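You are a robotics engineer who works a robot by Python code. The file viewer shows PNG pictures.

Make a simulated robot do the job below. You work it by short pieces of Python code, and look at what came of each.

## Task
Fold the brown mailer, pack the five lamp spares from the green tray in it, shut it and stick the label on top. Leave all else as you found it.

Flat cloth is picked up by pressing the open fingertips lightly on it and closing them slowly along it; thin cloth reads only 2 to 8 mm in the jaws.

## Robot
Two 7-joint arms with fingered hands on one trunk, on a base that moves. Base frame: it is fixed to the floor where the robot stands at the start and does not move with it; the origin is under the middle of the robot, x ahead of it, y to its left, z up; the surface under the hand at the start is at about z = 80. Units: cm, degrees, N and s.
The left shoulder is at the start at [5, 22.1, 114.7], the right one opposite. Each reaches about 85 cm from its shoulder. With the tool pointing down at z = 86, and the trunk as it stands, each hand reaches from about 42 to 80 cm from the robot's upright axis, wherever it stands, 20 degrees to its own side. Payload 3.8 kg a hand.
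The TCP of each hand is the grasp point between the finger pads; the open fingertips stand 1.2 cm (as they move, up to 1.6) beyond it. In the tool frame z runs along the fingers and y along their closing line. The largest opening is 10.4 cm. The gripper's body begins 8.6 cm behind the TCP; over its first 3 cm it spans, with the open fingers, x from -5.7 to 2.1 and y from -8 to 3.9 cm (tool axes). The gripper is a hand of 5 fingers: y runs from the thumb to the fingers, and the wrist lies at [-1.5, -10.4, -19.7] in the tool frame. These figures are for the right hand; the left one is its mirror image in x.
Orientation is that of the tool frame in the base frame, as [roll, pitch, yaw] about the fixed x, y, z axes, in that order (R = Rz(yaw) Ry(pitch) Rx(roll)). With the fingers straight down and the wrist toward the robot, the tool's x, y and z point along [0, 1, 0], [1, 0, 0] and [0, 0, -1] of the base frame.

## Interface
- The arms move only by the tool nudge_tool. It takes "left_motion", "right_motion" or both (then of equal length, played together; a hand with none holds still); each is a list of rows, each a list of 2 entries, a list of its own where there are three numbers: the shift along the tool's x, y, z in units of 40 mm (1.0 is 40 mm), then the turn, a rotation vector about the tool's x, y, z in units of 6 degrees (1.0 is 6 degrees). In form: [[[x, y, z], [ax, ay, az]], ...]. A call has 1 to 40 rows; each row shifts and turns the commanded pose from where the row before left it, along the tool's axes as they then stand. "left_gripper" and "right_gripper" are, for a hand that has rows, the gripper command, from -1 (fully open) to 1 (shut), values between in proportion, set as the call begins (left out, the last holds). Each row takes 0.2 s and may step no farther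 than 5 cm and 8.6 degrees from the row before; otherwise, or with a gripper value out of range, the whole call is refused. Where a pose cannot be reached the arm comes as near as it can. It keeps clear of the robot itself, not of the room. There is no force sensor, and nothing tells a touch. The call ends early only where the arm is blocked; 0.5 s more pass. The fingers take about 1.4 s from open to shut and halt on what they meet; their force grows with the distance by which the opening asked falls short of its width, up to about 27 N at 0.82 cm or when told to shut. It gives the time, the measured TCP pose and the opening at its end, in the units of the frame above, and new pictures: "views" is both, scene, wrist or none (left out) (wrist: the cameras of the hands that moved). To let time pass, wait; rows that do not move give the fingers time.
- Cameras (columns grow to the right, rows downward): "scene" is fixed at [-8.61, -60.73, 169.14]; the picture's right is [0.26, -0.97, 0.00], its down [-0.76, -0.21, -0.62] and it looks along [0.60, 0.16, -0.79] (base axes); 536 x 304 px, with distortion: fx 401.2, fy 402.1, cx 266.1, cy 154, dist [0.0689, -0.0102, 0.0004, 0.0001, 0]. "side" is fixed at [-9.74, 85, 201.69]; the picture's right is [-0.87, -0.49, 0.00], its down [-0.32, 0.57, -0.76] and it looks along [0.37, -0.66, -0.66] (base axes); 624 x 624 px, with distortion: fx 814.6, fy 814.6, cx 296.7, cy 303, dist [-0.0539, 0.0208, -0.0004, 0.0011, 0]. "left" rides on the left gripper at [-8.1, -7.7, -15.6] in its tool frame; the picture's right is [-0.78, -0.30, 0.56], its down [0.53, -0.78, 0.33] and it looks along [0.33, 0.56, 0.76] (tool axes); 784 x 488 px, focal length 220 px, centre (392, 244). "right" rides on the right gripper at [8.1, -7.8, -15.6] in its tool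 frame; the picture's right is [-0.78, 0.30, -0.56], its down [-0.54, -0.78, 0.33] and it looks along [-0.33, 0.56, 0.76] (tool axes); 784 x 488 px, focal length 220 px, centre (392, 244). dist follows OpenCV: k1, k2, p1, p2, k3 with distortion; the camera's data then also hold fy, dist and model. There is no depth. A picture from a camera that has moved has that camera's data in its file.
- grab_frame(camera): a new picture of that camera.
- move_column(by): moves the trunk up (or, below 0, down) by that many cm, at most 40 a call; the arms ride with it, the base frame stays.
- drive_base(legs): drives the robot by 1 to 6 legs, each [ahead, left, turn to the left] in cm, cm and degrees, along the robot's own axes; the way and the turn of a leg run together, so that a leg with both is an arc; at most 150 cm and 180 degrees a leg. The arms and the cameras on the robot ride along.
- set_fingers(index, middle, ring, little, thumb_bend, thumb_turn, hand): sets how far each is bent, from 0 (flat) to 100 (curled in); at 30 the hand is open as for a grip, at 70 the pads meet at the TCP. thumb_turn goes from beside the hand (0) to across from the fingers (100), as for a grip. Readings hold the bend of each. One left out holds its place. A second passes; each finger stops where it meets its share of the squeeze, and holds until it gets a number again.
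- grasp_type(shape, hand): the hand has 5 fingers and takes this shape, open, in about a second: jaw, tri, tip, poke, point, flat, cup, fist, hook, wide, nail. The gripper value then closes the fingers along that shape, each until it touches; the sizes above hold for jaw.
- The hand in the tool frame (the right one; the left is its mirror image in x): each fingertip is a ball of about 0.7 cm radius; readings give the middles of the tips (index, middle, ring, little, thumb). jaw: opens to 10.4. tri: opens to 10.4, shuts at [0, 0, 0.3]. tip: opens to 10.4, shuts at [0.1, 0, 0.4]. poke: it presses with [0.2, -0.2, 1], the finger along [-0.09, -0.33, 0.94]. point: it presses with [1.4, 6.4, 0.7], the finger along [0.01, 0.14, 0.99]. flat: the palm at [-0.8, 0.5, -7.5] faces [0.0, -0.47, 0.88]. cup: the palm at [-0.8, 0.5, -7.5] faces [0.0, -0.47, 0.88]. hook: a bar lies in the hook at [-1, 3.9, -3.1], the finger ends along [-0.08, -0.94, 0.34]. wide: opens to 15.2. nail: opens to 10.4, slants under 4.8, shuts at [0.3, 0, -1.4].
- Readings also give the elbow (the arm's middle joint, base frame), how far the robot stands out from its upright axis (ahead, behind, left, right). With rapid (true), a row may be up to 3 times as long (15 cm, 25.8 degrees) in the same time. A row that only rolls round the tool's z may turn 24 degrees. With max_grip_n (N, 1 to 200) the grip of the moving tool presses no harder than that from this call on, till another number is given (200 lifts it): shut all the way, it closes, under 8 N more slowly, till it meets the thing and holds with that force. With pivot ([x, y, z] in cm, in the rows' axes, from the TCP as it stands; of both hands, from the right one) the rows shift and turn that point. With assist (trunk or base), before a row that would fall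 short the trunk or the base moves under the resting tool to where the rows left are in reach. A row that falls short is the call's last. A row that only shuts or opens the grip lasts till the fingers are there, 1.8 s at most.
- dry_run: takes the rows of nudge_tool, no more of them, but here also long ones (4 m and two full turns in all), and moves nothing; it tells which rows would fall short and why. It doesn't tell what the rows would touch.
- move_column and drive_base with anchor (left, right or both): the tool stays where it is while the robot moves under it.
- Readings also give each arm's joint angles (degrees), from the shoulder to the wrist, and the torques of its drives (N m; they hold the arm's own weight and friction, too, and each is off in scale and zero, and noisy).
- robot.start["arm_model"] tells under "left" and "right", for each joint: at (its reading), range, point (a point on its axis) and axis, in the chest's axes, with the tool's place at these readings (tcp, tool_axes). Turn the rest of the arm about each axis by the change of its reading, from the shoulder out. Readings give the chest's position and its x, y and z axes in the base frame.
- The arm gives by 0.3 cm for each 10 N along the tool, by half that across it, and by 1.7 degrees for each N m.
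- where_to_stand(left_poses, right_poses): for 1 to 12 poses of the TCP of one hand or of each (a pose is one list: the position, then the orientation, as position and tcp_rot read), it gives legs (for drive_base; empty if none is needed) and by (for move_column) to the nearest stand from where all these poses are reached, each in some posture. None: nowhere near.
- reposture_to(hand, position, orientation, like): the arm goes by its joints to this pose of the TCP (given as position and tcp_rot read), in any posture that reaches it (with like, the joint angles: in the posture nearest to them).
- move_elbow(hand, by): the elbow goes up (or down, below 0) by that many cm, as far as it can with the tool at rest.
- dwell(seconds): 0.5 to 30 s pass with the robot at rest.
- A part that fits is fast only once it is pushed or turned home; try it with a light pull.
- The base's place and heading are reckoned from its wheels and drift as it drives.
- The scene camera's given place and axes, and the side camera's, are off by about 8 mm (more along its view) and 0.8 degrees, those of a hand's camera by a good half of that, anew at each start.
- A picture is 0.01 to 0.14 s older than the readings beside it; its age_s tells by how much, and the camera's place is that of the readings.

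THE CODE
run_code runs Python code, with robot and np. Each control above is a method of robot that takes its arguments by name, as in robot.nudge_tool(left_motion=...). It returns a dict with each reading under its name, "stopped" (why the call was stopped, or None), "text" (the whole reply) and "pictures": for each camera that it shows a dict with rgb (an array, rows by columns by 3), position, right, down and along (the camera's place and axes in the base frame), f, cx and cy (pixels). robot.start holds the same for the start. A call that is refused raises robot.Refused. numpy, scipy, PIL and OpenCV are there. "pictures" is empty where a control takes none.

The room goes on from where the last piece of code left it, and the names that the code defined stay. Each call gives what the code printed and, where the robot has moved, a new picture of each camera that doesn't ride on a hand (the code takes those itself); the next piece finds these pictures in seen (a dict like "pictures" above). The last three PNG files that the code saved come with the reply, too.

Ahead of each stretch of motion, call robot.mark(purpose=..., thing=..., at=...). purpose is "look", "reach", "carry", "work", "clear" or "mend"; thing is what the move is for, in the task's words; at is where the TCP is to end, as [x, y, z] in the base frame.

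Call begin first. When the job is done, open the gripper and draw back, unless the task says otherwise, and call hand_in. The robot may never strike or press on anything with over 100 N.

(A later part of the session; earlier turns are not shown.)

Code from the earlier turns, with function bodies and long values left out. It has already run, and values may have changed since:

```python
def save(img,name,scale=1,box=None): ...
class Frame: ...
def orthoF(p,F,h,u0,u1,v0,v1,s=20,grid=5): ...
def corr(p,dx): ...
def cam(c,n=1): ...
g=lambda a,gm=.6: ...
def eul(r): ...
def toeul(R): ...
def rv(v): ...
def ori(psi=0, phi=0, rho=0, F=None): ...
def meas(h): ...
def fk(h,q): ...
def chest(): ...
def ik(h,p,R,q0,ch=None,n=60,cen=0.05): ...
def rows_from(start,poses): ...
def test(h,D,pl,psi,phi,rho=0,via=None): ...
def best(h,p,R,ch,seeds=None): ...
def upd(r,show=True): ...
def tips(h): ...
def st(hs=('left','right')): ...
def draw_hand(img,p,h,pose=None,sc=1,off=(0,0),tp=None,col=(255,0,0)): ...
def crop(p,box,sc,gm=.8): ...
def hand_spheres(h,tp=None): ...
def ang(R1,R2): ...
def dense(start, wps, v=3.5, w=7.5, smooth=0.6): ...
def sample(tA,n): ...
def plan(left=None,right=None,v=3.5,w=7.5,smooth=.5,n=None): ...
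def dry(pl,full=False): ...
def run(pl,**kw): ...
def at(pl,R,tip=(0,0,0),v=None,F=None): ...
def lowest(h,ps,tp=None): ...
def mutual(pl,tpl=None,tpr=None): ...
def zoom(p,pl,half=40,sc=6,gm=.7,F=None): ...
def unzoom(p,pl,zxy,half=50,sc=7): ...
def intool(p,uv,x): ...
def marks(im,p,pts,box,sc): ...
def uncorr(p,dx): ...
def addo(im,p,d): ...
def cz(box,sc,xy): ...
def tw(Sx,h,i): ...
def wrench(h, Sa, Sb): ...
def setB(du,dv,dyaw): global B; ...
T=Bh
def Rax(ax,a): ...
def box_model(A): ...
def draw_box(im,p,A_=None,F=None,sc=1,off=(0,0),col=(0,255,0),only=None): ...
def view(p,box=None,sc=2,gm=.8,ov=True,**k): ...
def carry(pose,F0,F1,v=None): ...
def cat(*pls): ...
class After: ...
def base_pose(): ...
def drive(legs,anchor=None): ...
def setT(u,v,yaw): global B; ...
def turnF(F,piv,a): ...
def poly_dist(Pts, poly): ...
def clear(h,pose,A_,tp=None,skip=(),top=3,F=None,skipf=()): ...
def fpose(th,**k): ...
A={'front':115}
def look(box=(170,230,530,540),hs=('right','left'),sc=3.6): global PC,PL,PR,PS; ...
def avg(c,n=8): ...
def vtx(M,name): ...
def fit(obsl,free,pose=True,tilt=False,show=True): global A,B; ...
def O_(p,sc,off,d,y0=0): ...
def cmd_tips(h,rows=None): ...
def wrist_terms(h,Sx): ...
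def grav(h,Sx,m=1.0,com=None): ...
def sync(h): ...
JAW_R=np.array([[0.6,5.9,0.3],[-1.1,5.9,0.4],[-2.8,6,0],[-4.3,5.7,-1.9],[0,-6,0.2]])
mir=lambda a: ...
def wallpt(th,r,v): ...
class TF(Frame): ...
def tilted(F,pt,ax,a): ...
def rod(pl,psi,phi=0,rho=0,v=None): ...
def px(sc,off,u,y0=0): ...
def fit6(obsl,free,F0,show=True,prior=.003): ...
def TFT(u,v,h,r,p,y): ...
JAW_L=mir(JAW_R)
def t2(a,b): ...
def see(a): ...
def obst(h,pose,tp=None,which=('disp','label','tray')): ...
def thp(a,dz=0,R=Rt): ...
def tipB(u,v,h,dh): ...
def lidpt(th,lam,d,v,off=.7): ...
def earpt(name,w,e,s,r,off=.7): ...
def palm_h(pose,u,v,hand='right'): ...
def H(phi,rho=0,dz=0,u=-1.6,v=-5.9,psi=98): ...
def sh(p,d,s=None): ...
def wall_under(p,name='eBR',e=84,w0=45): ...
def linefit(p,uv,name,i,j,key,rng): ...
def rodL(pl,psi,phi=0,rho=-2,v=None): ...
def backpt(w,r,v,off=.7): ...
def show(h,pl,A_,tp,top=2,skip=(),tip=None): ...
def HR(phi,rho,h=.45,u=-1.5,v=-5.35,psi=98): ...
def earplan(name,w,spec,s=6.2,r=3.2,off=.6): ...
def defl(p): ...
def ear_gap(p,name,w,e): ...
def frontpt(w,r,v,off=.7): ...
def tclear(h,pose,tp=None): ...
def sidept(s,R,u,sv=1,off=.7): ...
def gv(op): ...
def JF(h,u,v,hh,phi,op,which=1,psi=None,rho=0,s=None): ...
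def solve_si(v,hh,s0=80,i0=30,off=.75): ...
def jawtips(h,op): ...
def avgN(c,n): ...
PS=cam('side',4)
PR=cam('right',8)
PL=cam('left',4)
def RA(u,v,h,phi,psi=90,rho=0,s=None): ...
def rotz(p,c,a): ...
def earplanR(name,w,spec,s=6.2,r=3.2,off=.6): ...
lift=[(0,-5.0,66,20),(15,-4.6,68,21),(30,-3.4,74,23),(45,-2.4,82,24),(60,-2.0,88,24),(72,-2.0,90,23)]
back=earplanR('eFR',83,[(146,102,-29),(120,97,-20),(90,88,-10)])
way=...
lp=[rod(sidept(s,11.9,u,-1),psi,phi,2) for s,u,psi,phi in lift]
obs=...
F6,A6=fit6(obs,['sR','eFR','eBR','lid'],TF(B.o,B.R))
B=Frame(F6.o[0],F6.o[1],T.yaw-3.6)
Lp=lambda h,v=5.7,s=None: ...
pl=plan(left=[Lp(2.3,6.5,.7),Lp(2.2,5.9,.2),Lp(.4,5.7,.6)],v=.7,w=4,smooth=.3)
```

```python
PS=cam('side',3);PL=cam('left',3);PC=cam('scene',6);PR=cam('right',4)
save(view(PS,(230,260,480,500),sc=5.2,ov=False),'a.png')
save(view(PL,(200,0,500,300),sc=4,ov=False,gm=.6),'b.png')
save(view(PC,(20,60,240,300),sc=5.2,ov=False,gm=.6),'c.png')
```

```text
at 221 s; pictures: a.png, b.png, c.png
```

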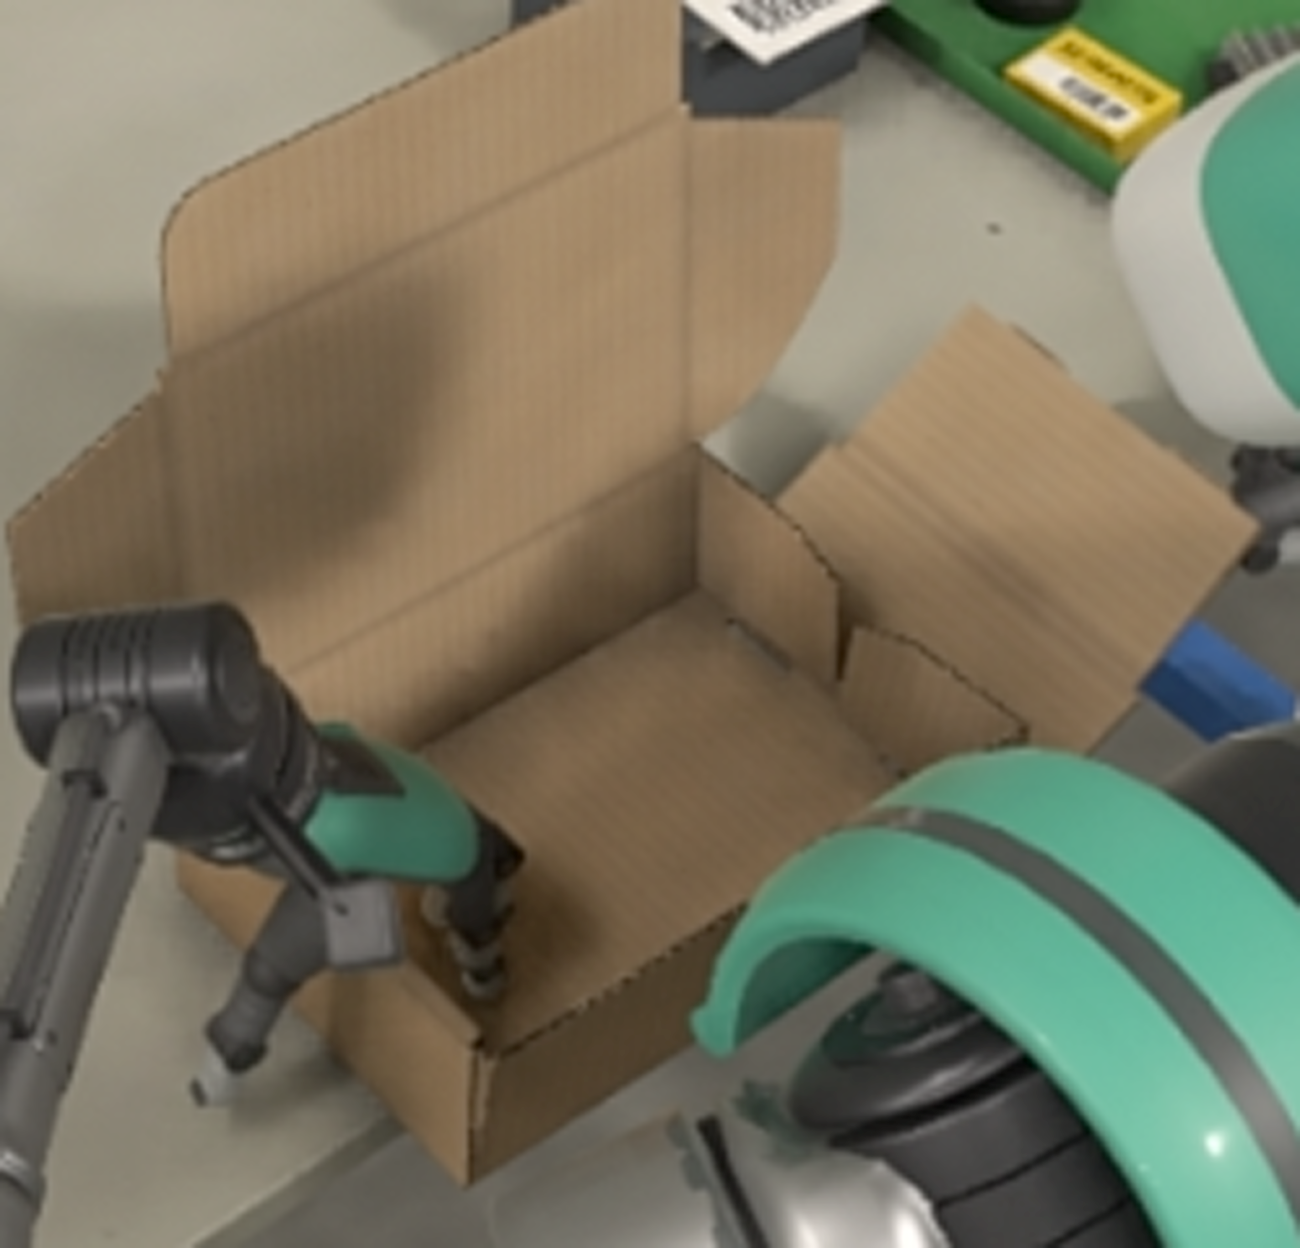

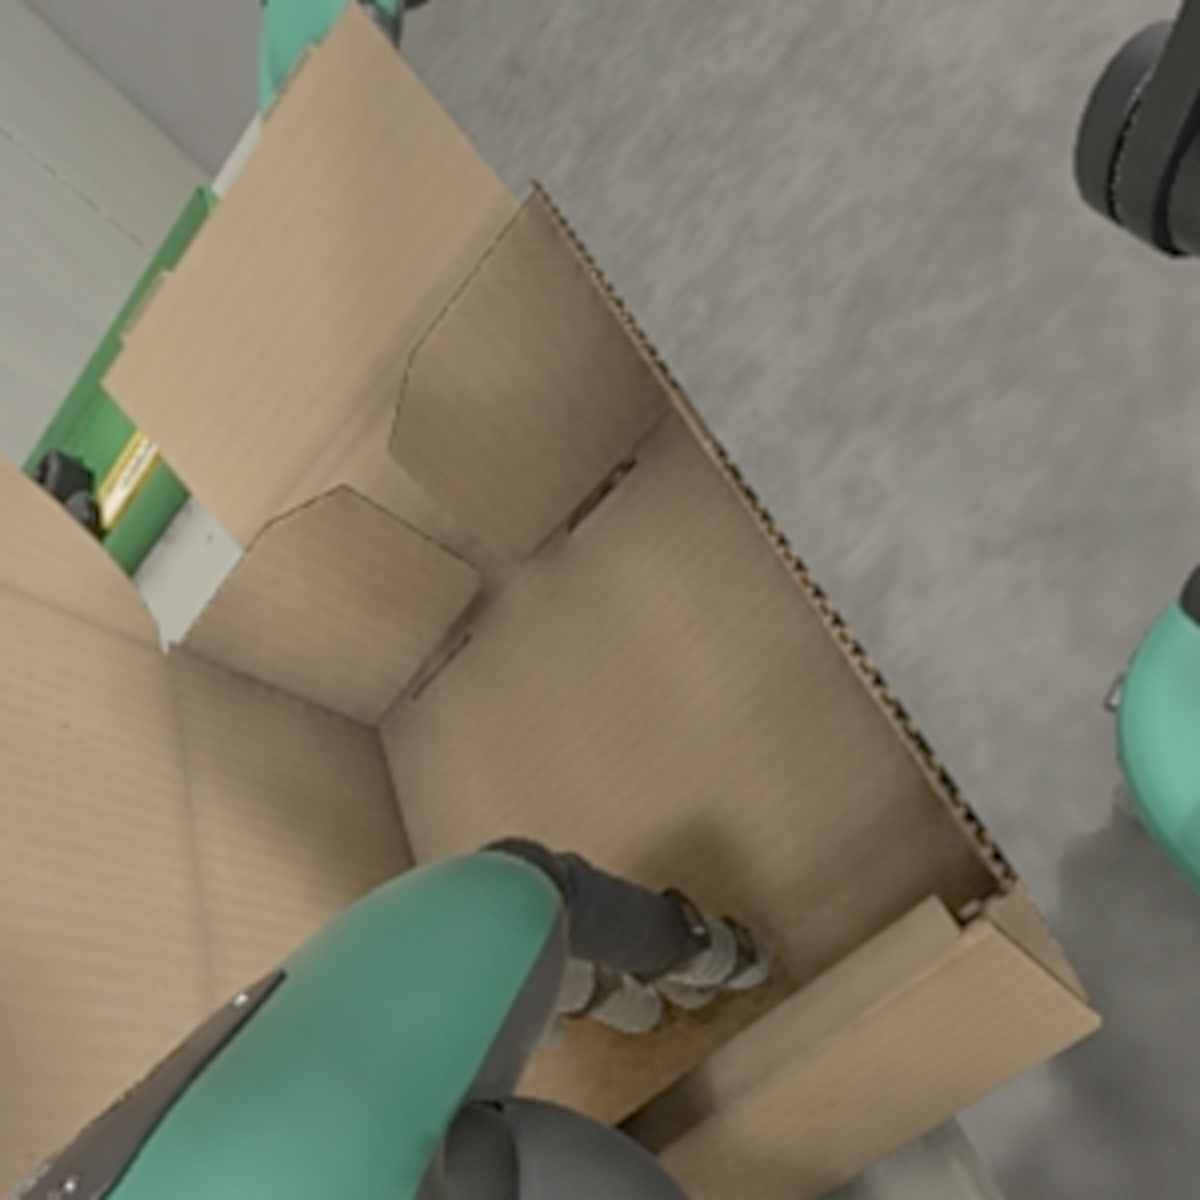

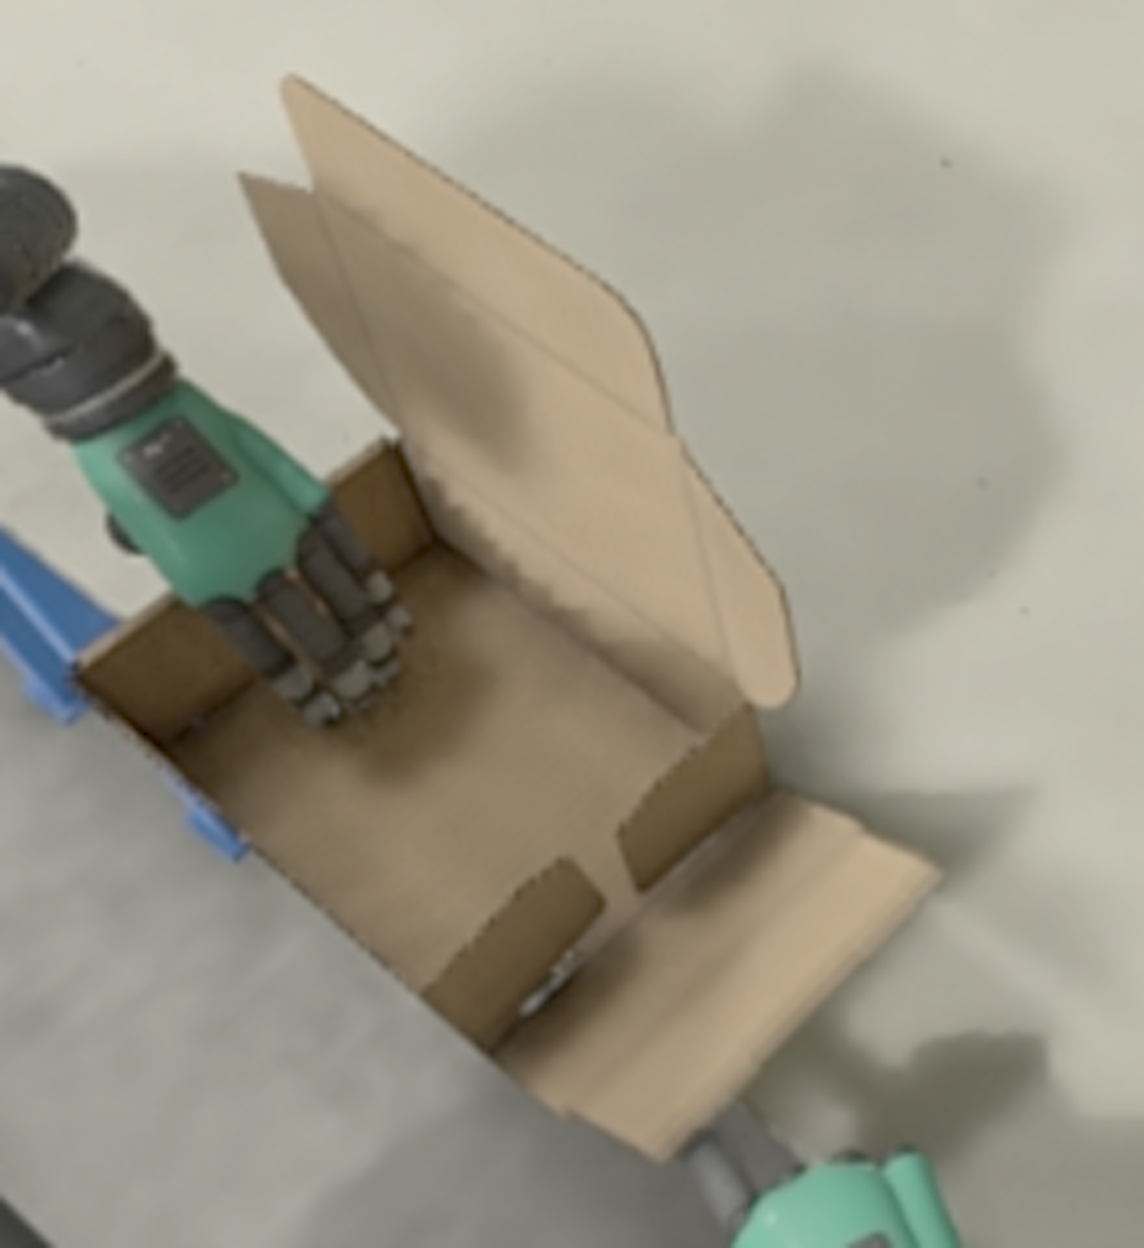

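```python
obs=O_(PS,5.2,(230,260),[(('sL',0),(468,1187)),(('front',2),(490,1058)),(('front',3),(1030,730)),(('base',1),(697,587)),(('back',3),(697,443)),(('iR',2),(975,303)),(('iR',3),(1260,525)),(('sR',2),(835,445)),(('eBR',3),(840,580)),(('eFR',3),(852,627)),(('lid',2),(160,372)),(('lid',3),(688,103)),(('dR',5),(840,122))])
obs+=O_(PL,4,(200,0),[(('base',1),(378,727)),(('front',3),(535,185)),(('eBR',3),(343,486)),(('eFR',3),(388,450)),(('iR',2),(102,383)),(('sL',0),(1102,1022)),(('back',3),(175,645))])
obs+=O_(PC,5.2,(20,60),[(('front',3),(420,993)),(('eFR',3),(568,857)),(('eBR',3),(615,835)),(('sR',1),(773,788)),(('lid',2),(312,190)),(('front',2),(72,685))])
fr=['sR','iR','eFR','eBR','lid','dR','front','back']
F6,A6=fit6(obs,fr,TF(B.o,B.R))
fit(obs,fr);st()
print('table edge u at v=-12.75,-24,-35',[round(float((-19.3-T.l(B.w([0,v,0]))[0])/np.cos(np.radians(B.yaw-T.yaw))),2) for v in(-12.75,-24,-35)])
def pdist(P1,P2,n=30):
    pts=np.vstack([P1[i]*(1-t)+P1[(i+1)%len(P1)]*t for i in range(len(P1)) for t in np.linspace(0,1,n)])
    return round(float(poly_dist(pts,P2).min()),2)
for s,i in[(45,15),(55,18),(65,22),(75,26),(85,30),(90,45)]:
    M=box_model(dict(A,sR=s,iR=i));print(s,pdist(M['iR'],M['dR']),pdist(M['sR'],M['dR']),pdist(M['eBR'],M['sR']),pdist(M['eFR'],M['sR']), 'dR min u over iR edge',)
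print(box_model(A)['dR'].round(2))
```

```text
o in T [-15.41   1.95  -0.07] rpy in T [-0.  -0.3 -2.4] {'front': 84.9, 'back': 84.0, 'lid': 0.8, 'dR': 10.9, 'dL': -1.0, 'eFL': 90.0, 'eFR': 94.8, 'eBR': 89.1, 'eBL': 90.0, 'sL': 90.0, 'iL': 180.0, 'sR': 31.0, 'iR': 13.8} resid [0.8 0.8 1.  2.  1.4 2.5 1.5 0.7 0.5 2.3 0.6 0.8 0.9 0.3 0.5 0.3 1.1 1.9 0.1 0.7 0.8 0.2 0.7 0.3 1.9 3.1]
box in T [-15.43   1.98   0.  ] yaw -2.48 {'front': 84.9, 'back': 84.2, 'lid': 0.8, 'dR': 10.9, 'dL': -1.0, 'eFL': 90.0, 'eFR': 94.8, 'eBR': 89.1, 'eBL': 90.0, 'sL': 90.0, 'iL': 180.0, 'sR': 30.9, 'iR': 13.7} resid [0.6 0.7 1.3 2.  1.4 2.5 1.7 0.7 0.5 2.2 0.6 0.8 0.9 0.2 0.5 0.3 0.7 2.  0.3 0.8 1.1 0.5 0.7 0.1 2.1 3.5]
left tcp [-1.81 12.28  2.39] err [-0.02 -0.11  0.67] rot err [-1.21 -0.48 -0.07] gap 9.66 bend [33.0, 30.0, 30.0, 30.0, 35.0, 97.0]
   tips [[-2.51, 7.02, 1.26], [-0.78, 6.46, 1.24], [0.78, 6.3, 1.69], [2.27, 6.28, 3.47], [-1.7, 18.11, 3.05]]
   q [54.0, 61.0, -60.7, 117.4, 88.1, -68.4, -46.6] elbow [26.76, 39.11, 104.74]
right tcp [ -6.29 -30.32  -0.8 ] err [ 0.05 -0.03 -0.13] rot err [-0.18  0.12  0.1 ] gap 15.72 bend [0.0, 95.0, 95.0, 95.0, 36.0, 1.0]
   tips [[-4.26, -22.49, 6.23], [-6.12, -33.53, 3.19], [-4.91, -34.41, 3.48], [-3.26, -35.23, 3.82], [-18.1, -32.53, 5.77]]
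   q [-29.4, 48.2, 21.8, 114.5, 110.4, -66.8, -80.1] elbow [-26.15, -37.3, 98.53]
table edge u at v=-12.75,-24,-35 [-3.32, -2.83, -2.36]
45 4.68 5.0 0.34 0.34 dR min u over iR edge
55 1.69 3.66 0.33 0.33 dR min u over iR edge
65 0.61 2.39 0.31 0.31 dR min u over iR edge
75 0.59 1.33 0.27 0.27 dR min u over iR edge
85 0.71 0.5 0.18 0.23 dR min u over iR edge
90 0.85 0.44 0.07 0.2 dR min u over iR edge
[[  9.1  -11.78   7.85]
 [  8.87 -13.16   8.17]
 [  8.69 -14.43   8.99]
 [  8.61 -15.41  10.2 ]
 [  8.48 -18.19  14.83]
 [  9.03 -18.19  21.16]
 [ 10.46 -11.78  23.29]]
at 221 s; pictures: none, as the robot has not moved
```

```python
lift=[(45,-3.2,80,24),(60,-2.2,87,24),(72,-1.7,90,23)]
lp=[rod(sidept(s,12.0,u,-1),psi,phi,2) for s,u,psi,phi in lift]
R1=rod((-1.5,-14.2,12.9),90,22,2)
print(clear('right',R1,dict(A,sR=70,iR=20),JAW_R,top=4),tclear('right',R1,JAW_R),obst('right',R1,JAW_R),B.l(JAW_R@R1[1].T+R1[0]).round(1))
pl=plan(right=lp+[R1],v=1.7,w=5)
if dry(pl):
    robot.mark(purpose='work',thing='right side wall of the brown mailer',at=list(map(float,R1[0])))
    r=run(pl);print(r['stopped'])
    r=robot.grasp_type(shape='jaw',hand='right');upd(r);print(r['stopped']);st()
    A.update(sR=66,iR=22)
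    look()
```

```text
[(0.4, 'iR', 'middle'), (0.4, 'iR', 'ring'), (0.5, 'iR', 'index'), (1.1, 'sR', 'middle')] (3.7, 'thumb') [(14.5, 'tray', 'flange'), (21.2, 'label', 'palm'), (24.4, 'disp', 'palm')] [[ -1.  -16.6   8.9]
 [  0.7 -16.5   8.7]
 [  2.4 -16.6   9.1]
 [  3.9 -17.5  10.7]
 [ -0.4 -27.6   4.5]]
10 rows: every row is in reach
TEXT: right joints allow a turn about the tool's z of: [200.0, -130.0]
None
None
left tcp [-1.78 12.32  2.37] err [ 0.01 -0.08  0.65] rot err [-1.41 -0.47 -0.07] gap 9.66 bend [31.0, 30.0, 30.0, 30.0, 35.0, 97.0]
   tips [[-2.46, 6.79, 1.29], [-0.75, 6.49, 1.24], [0.8, 6.33, 1.69], [2.3, 6.32, 3.47], [-1.67, 18.14, 3.01]]
   q [54.0, 61.1, -60.6, 117.5, 88.2, -68.4, -46.6] elbow [26.76, 39.11, 104.74]
right tcp [ -0.11 -22.13   6.77] err [ 0.32  0.02 -0.16] rot err [ 0.39 -0.05 -0.05] gap 10.34 bend [30.0, 33.0, 35.0, 40.0, 29.0, 92.0]
   tips [[-0.83, -16.53, 8.75], [0.97, -16.79, 8.42], [2.65, -17.15, 8.39], [4.03, -18.23, 9.91], [-0.76, -27.58, 4.29]]
   q [11.3, 55.7, -8.0, 110.1, 111.9, -75.8, -69.5] elbow [-15.1, -43.48, 98.23]
at 228 s; pictures: scene, side, hc.png, side.png
```

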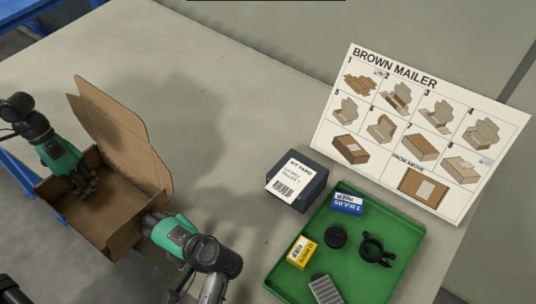

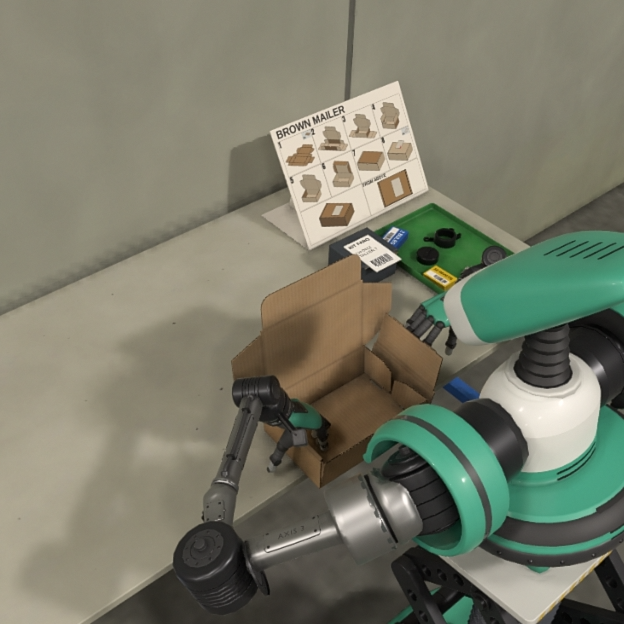

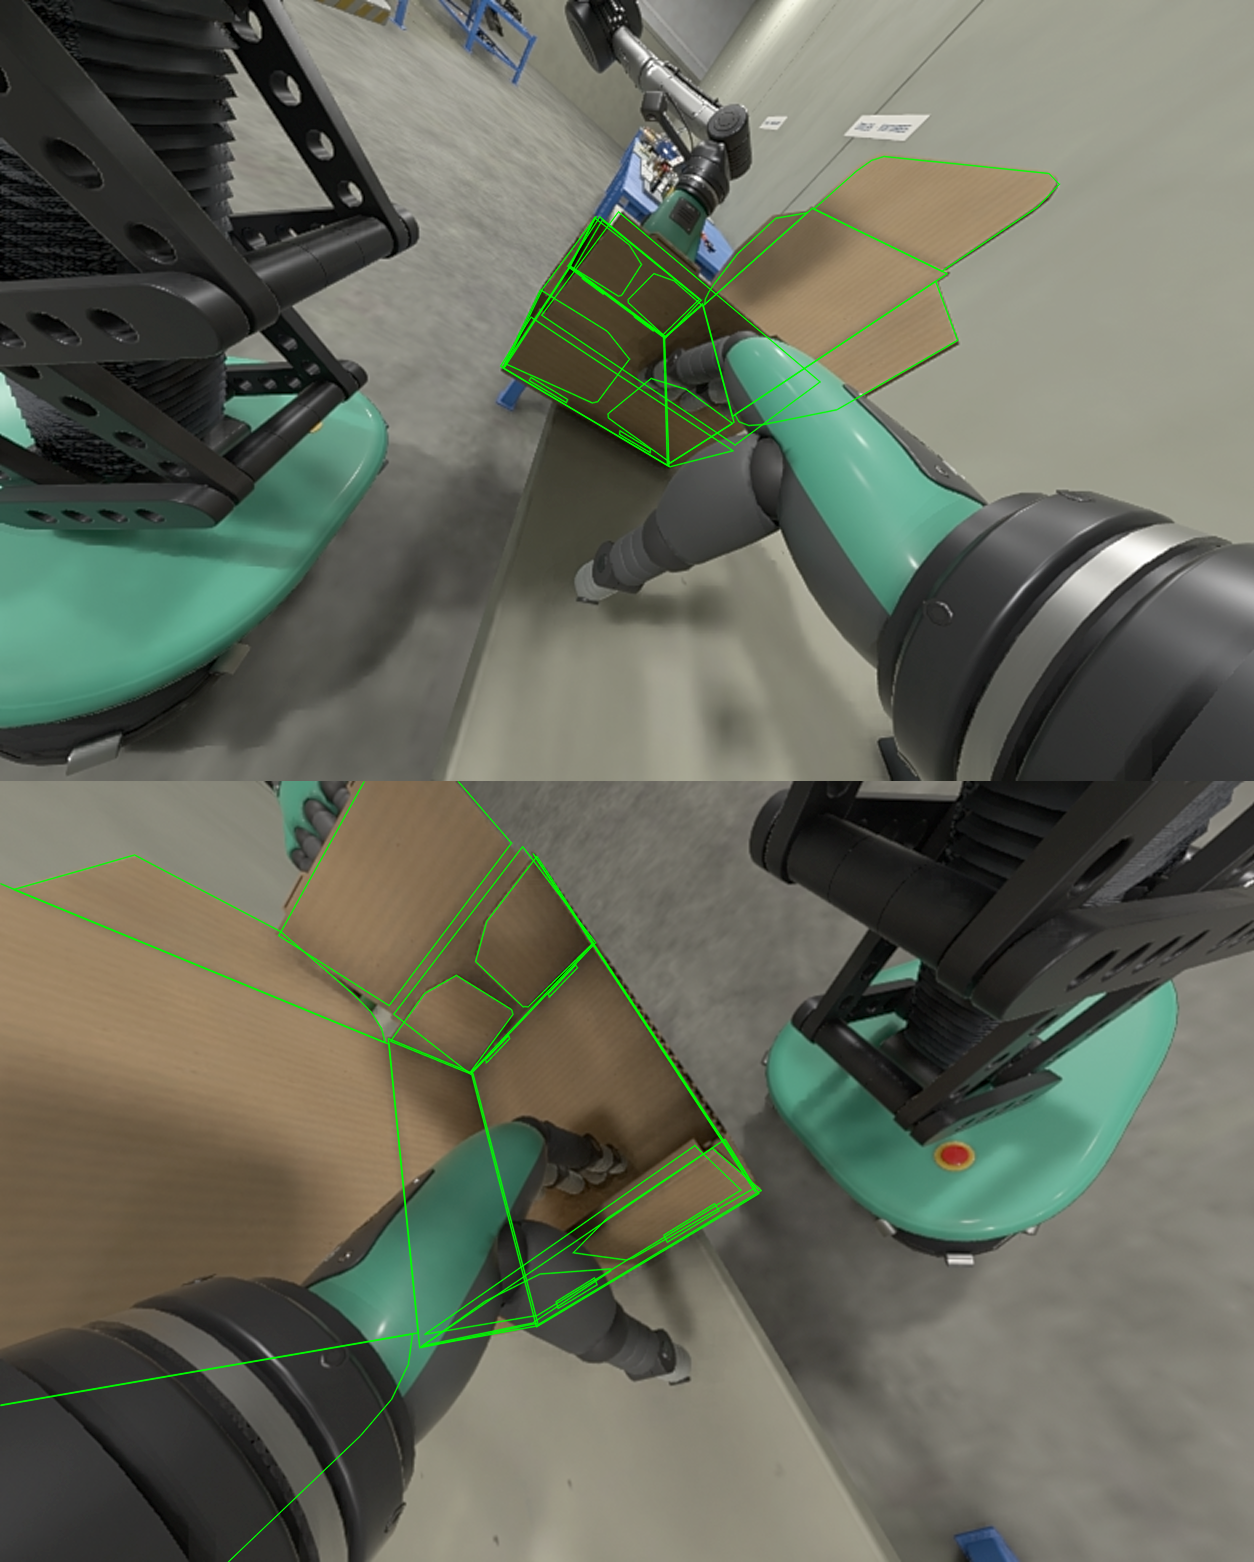

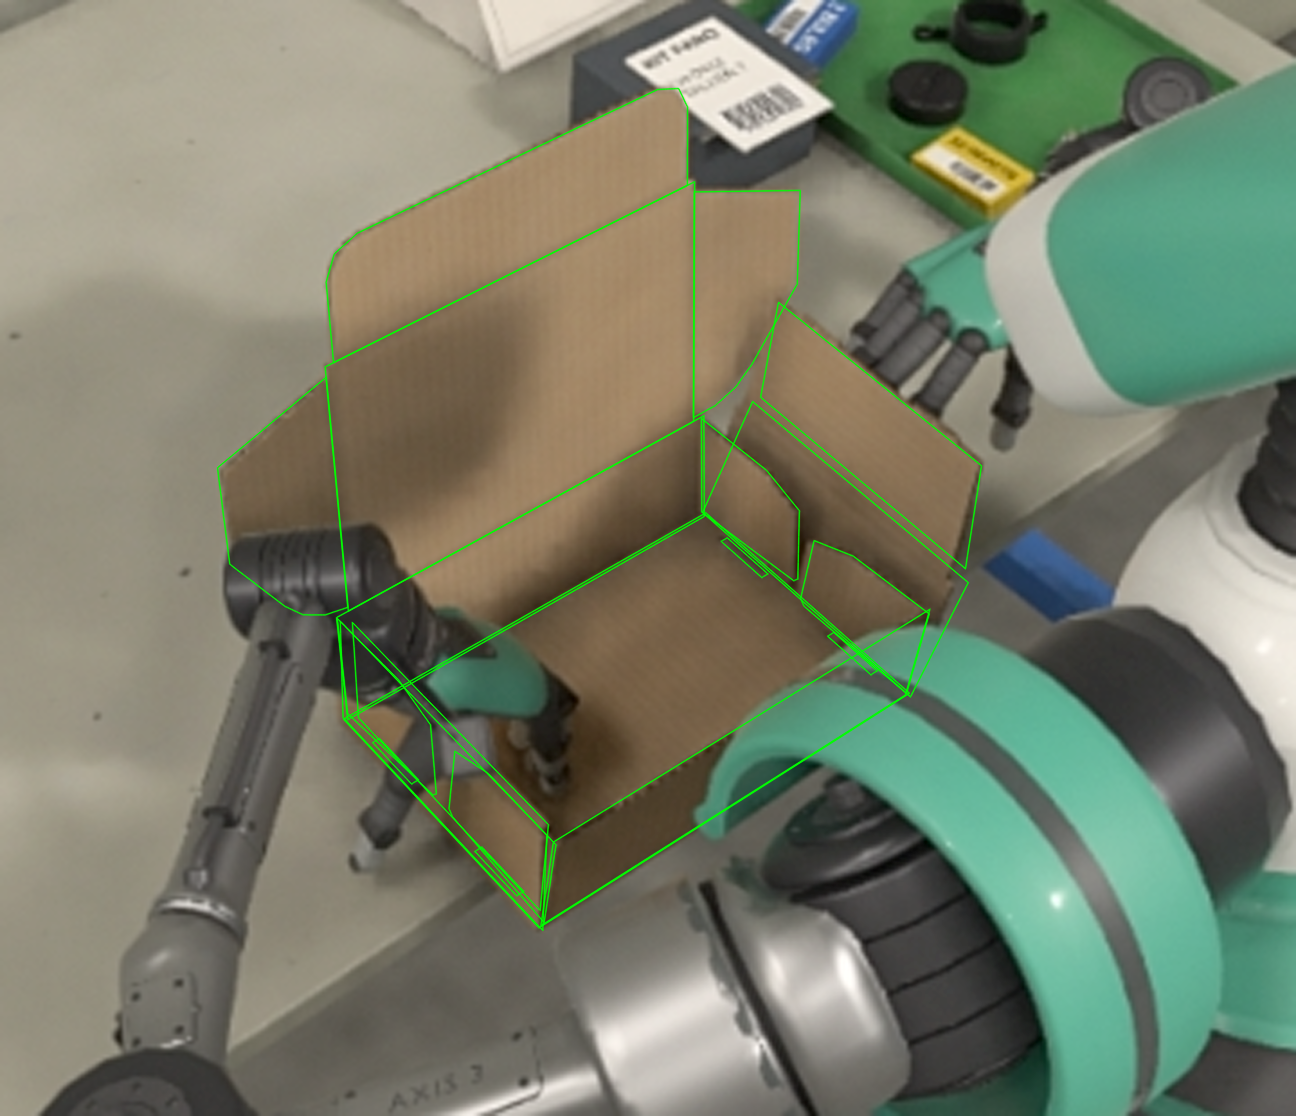

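```python
op=6.1;U=-.6
WA=[JF('right',U,-16.6,11.0,33,op),JF('right',U,-14.6,11.6,40,op),JF('right',U,-11.2,12.2,46,op),JF('right',U,-13.6,5.1,46,op,4),JF('right',U,-13.6,4.5,29,op,4)]
tp=jawtips('right',op)
for p,(s,i) in zip(WA[1:],[(77,25),(90,28),(90,68),(90,98)]): print(B.l(tp[[1,4]]@p[1].T+p[0]).round(1).tolist(),clear('right',p,dict(A,sR=s,iR=i),tp,top=3),clear('right',p,A,tp,top=1,skip=('iR','sR','eFR','eBR')),obst('right',p,tp)[0])
pl=plan(right=WA,v=1.6,w=5)
if dry(pl):
    robot.mark(purpose='work',thing='right inner wall of the brown mailer',at=list(map(float,pl['right'][-1][0])))
    r=run(pl,right_gripper=gv(op));print(r['stopped']);st()
    A.update(sR=90,iR=98,eFR=90,eBR=90)
    look()
```

```text
[[0.5, -14.6, 11.6], [-0.6, -20.5, 6.8]] [(0.2, 'iR', 'middle'), (0.2, 'iR', 'index'), (0.4, 'iR', 'ring')] [(3.8, 'dR', 'little')] (12.8, 'tray', 'wrist')
[[0.5, -11.2, 12.2], [-0.6, -16.6, 6.8]] [(-0.1, 'iR', 'middle'), (-0.0, 'iR', 'index'), (0.3, 'iR', 'ring')] [(3.6, 'dR', 'little')] (11.9, 'tray', 'wrist')
[[0.5, -8.2, 10.5], [-0.6, -13.6, 5.1]] [(-0.2, 'iR', 'middle'), (-0.2, 'iR', 'index'), (0.2, 'iR', 'ring')] [(3.5, 'dR', 'palm')] (11.9, 'tray', 'wrist')
[[0.5, -6.9, 8.0], [-0.6, -13.6, 4.5]] [(-0.0, 'iR', 'middle'), (-0.0, 'iR', 'index'), (0.2, 'sR', 'thumb')] [(3.6, 'dR', 'palm')] (16.9, 'tray', 'wrist')
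14 rows: every row is in reach
TEXT: right joints allow a turn about the tool's z of: [140.0, -150.0]
None
left tcp [-1.78 12.3   2.38] err [ 0.01 -0.1   0.66] rot err [-1.31 -0.37 -0.07] gap 9.68 bend [31.0, 30.0, 30.0, 30.0, 35.0, 97.0]
   tips [[-2.47, 6.77, 1.29], [-0.75, 6.47, 1.24], [0.8, 6.31, 1.69], [2.3, 6.29, 3.47], [-1.67, 18.12, 3.03]]
   q [54.1, 61.1, -60.5, 117.6, 88.2, -68.5, -46.5] elbow [26.75, 39.55, 104.32]
right tcp [ -0.35 -10.37   6.64] err [ 0.25 -0.02  0.06] rot err [-0.1  -0.1  -0.19] gap 6.2 bend [47.0, 46.0, 47.0, 47.0, 46.0, 100.0]
   tips [[-0.98, -6.89, 8.1], [0.75, -6.76, 8.13], [2.41, -7.12, 8.41], [3.95, -7.44, 9.63], [-0.36, -13.63, 4.52]]
   q [17.3, 44.8, -20.5, 115.0, 102.1, -64.8, -62.3] elbow [-11.1, -40.6, 94.18]
at 235 s; pictures: scene, side, hc.png, side.png
```

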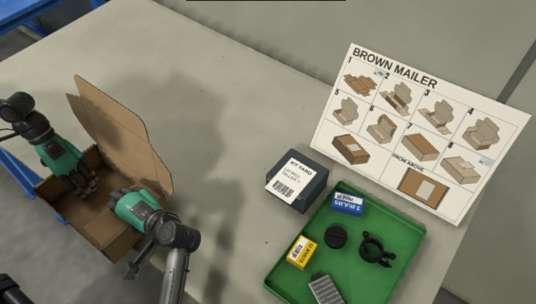

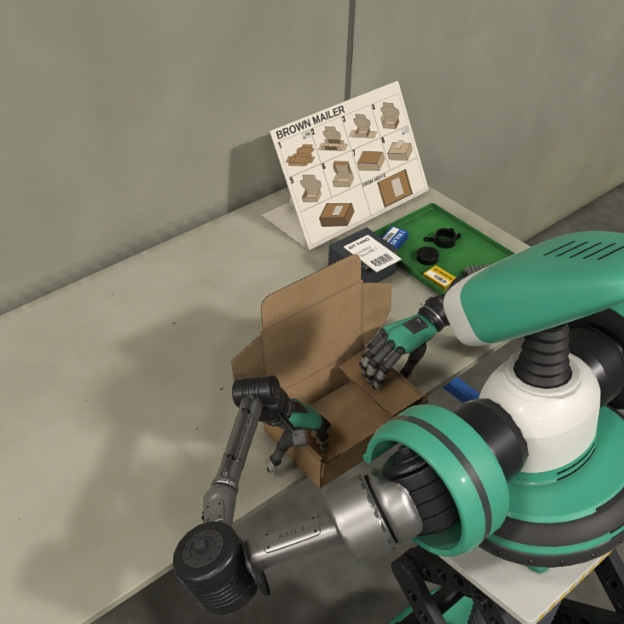

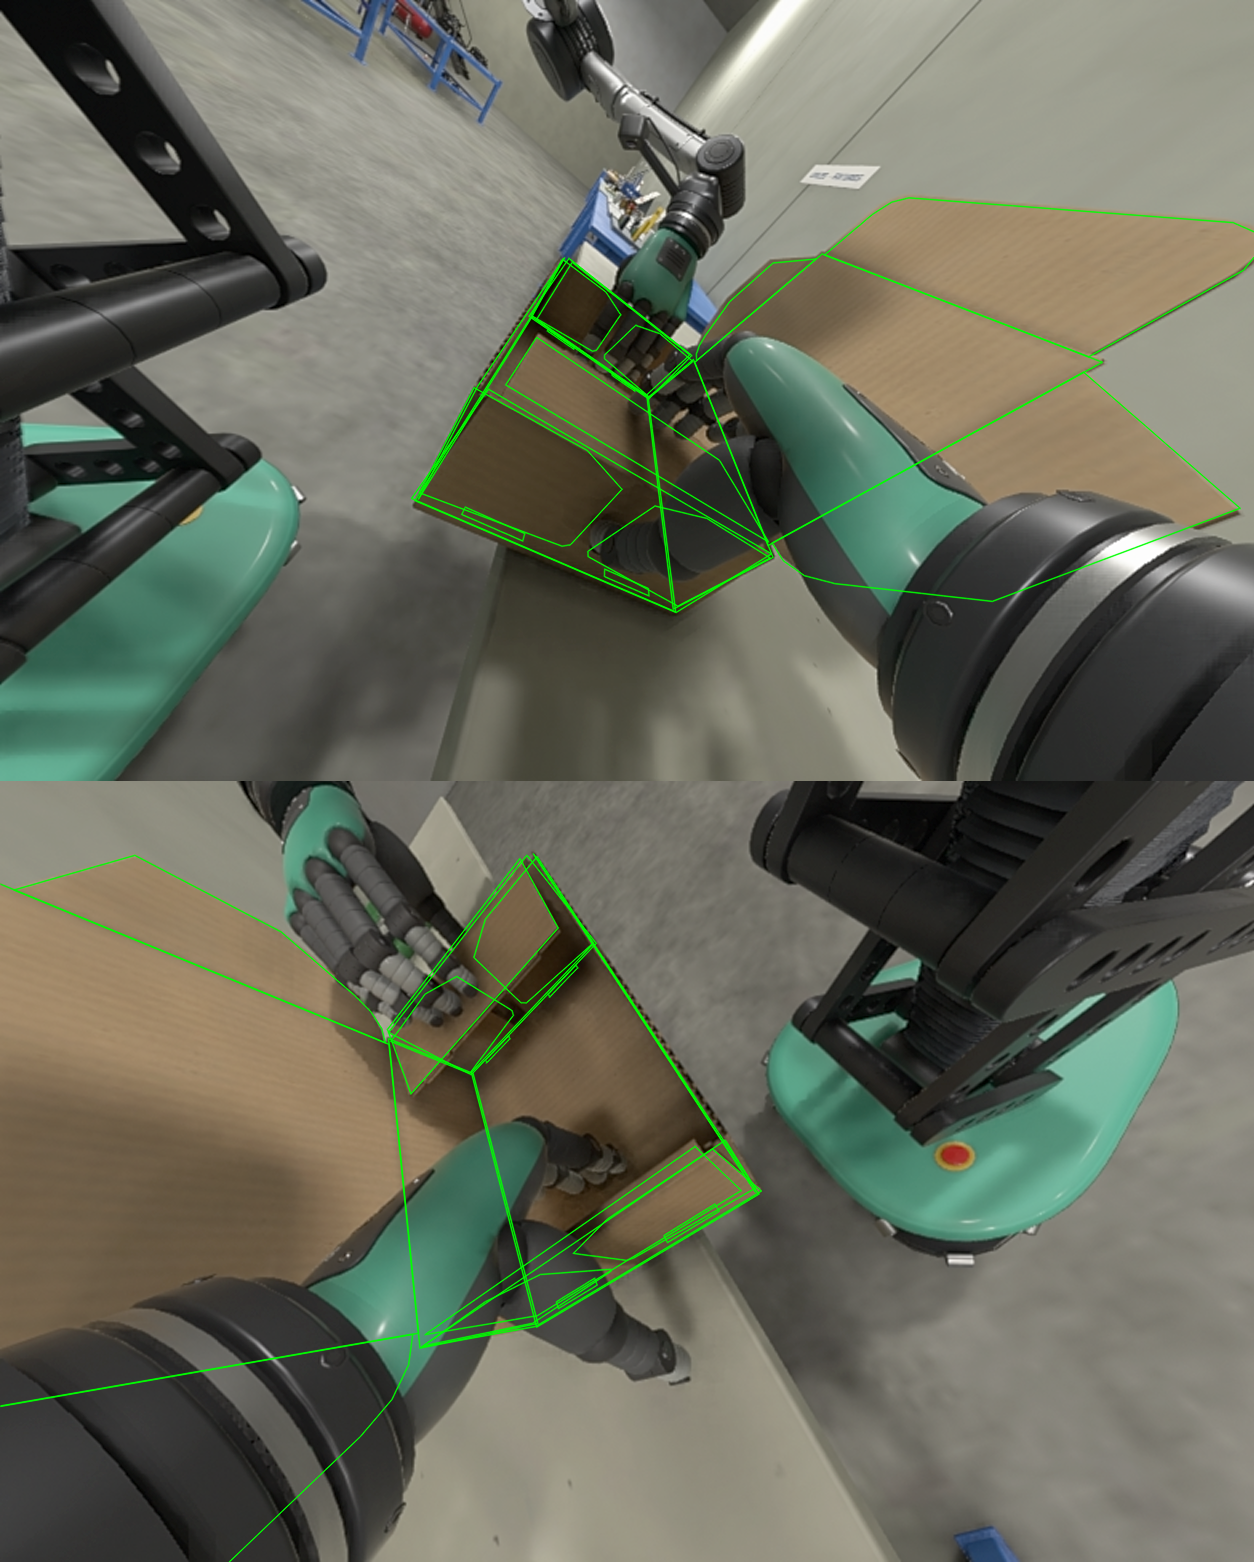

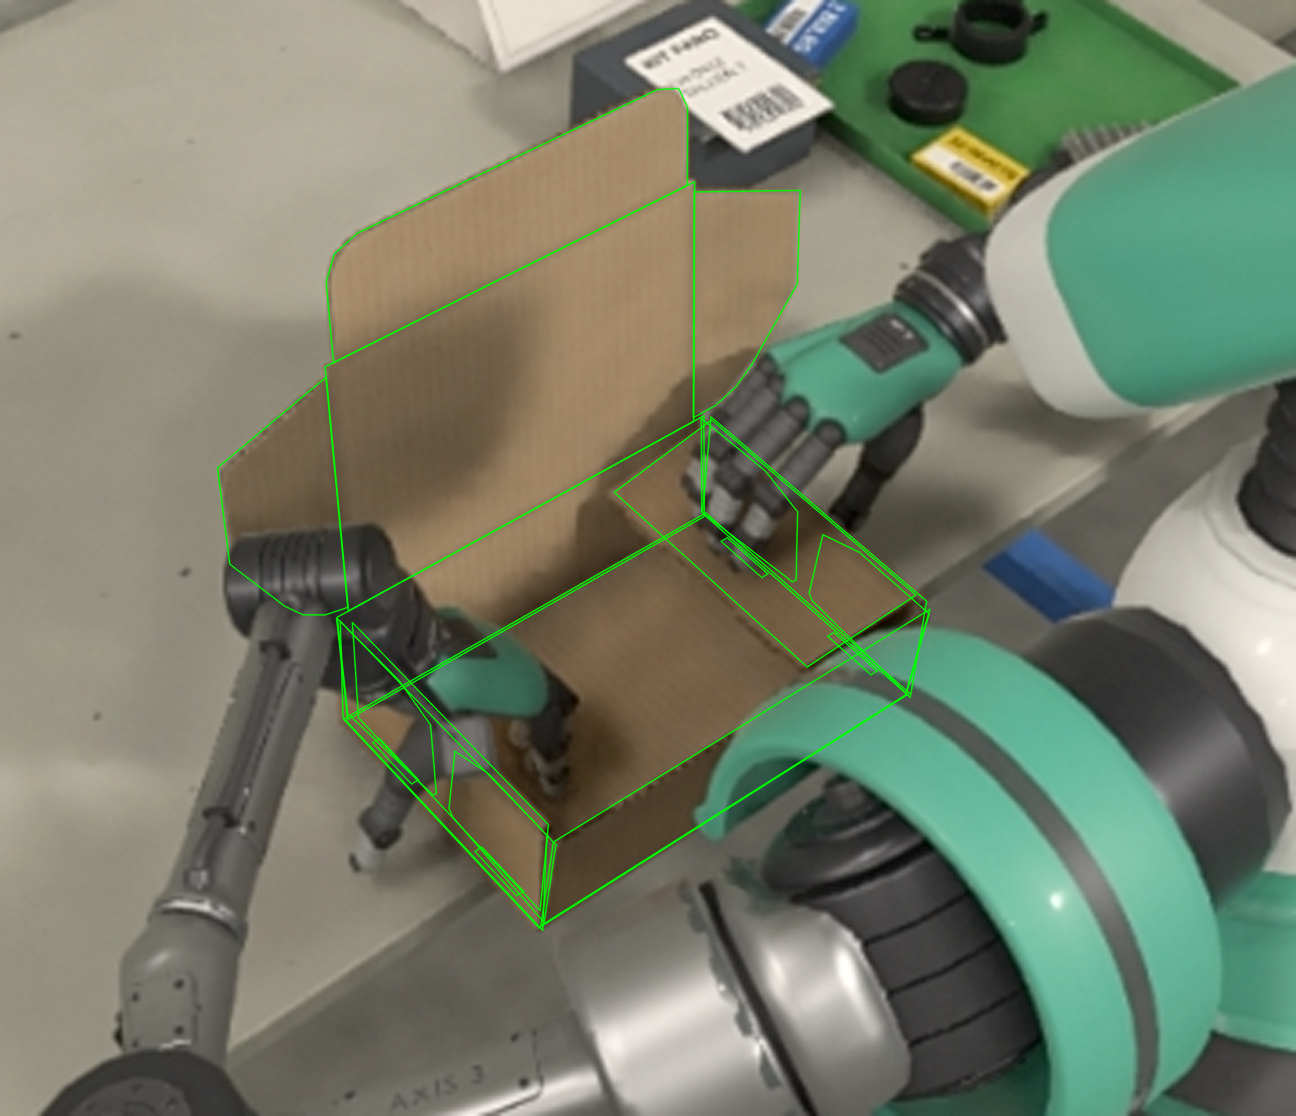

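```python
op=3.3;U=-.75
WB=[JF('right',U,-13.65,4.2,25,op,4),JF('right',U,-13.65,3.6,10,op,4),JF('right',U,-13.7,3.05,-8,op,4)]
tp=jawtips('right',op)
for p,i in zip(WB,(125,142,156)): print(B.l(tp[[1,4]]@p[1].T+p[0]).round(1).tolist(),clear('right',p,dict(A,iR=i),tp,top=4))
pl=plan(right=WB,v=1.5,w=5)
if dry(pl):
    robot.mark(purpose='work',thing='right inner wall of the brown mailer',at=list(map(float,pl['right'][-1][0])))
    r=run(pl,right_gripper=gv(op));print(r['stopped']);st()
    A.update(iR=156)
    PS=cam('side');PL=cam('left',2)
    save(view(PS,(330,320,450,440),sc=8,ov=False),'a.png')
    save(view(PL,(200,0,420,220),sc=5,ov=False,gm=.6),'b.png')
```

```text
[[0.4, -9.2, 6.1], [-0.8, -13.6, 4.2]] [(-0.6, 'iR', 'middle'), (-0.6, 'iR', 'index'), (-0.3, 'iR', 'ring'), (0.2, 'sR', 'thumb')]
[[0.4, -8.9, 4.3], [-0.8, -13.6, 3.6]] [(-0.4, 'iR', 'middle'), (-0.3, 'iR', 'index'), (-0.1, 'iR', 'ring'), (0.2, 'sR', 'thumb')]
[[0.4, -9.0, 2.3], [-0.7, -13.7, 3.0]] [(-0.1, 'iR', 'middle'), (-0.0, 'iR', 'index'), (0.2, 'sR', 'thumb'), (0.2, 'iR', 'ring')]
10 rows: every row is in reach
TEXT: right joints allow a turn about the tool's z of: [130.0, -170.0]
None
left tcp [-1.82 12.19  2.27] err [-0.03 -0.21  0.55] rot err [-1.41 -0.57 -0.07] gap 9.69 bend [31.0, 30.0, 30.0, 30.0, 35.0, 97.0]
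   tips [[-2.5, 6.67, 1.19], [-0.84, 6.46, 1.11], [0.76, 6.21, 1.6], [2.25, 6.19, 3.38], [-1.72, 18.02, 2.91]]
   q [54.0, 61.1, -60.6, 117.5, 88.2, -68.4, -46.5] elbow [26.62, 39.54, 104.31]
right tcp [ -0.52 -11.44   3.15] err [ 0.23 -0.2   0.18] rot err [-0.2  -0.2  -0.39] gap 3.06 bend [62.0, 61.0, 55.0, 62.0, 57.0, 100.0]
   tips [[-1.04, -9.77, 2.55], [0.61, -9.58, 2.54], [2.14, -8.76, 2.89], [3.74, -9.28, 4.12], [-0.58, -13.79, 3.19]]
   q [39.7, 42.1, -43.1, 118.2, 69.9, -82.7, -33.0] elbow [-3.5, -41.55, 95.98]
at 240 s; pictures: scene, side, a.png, b.png
```

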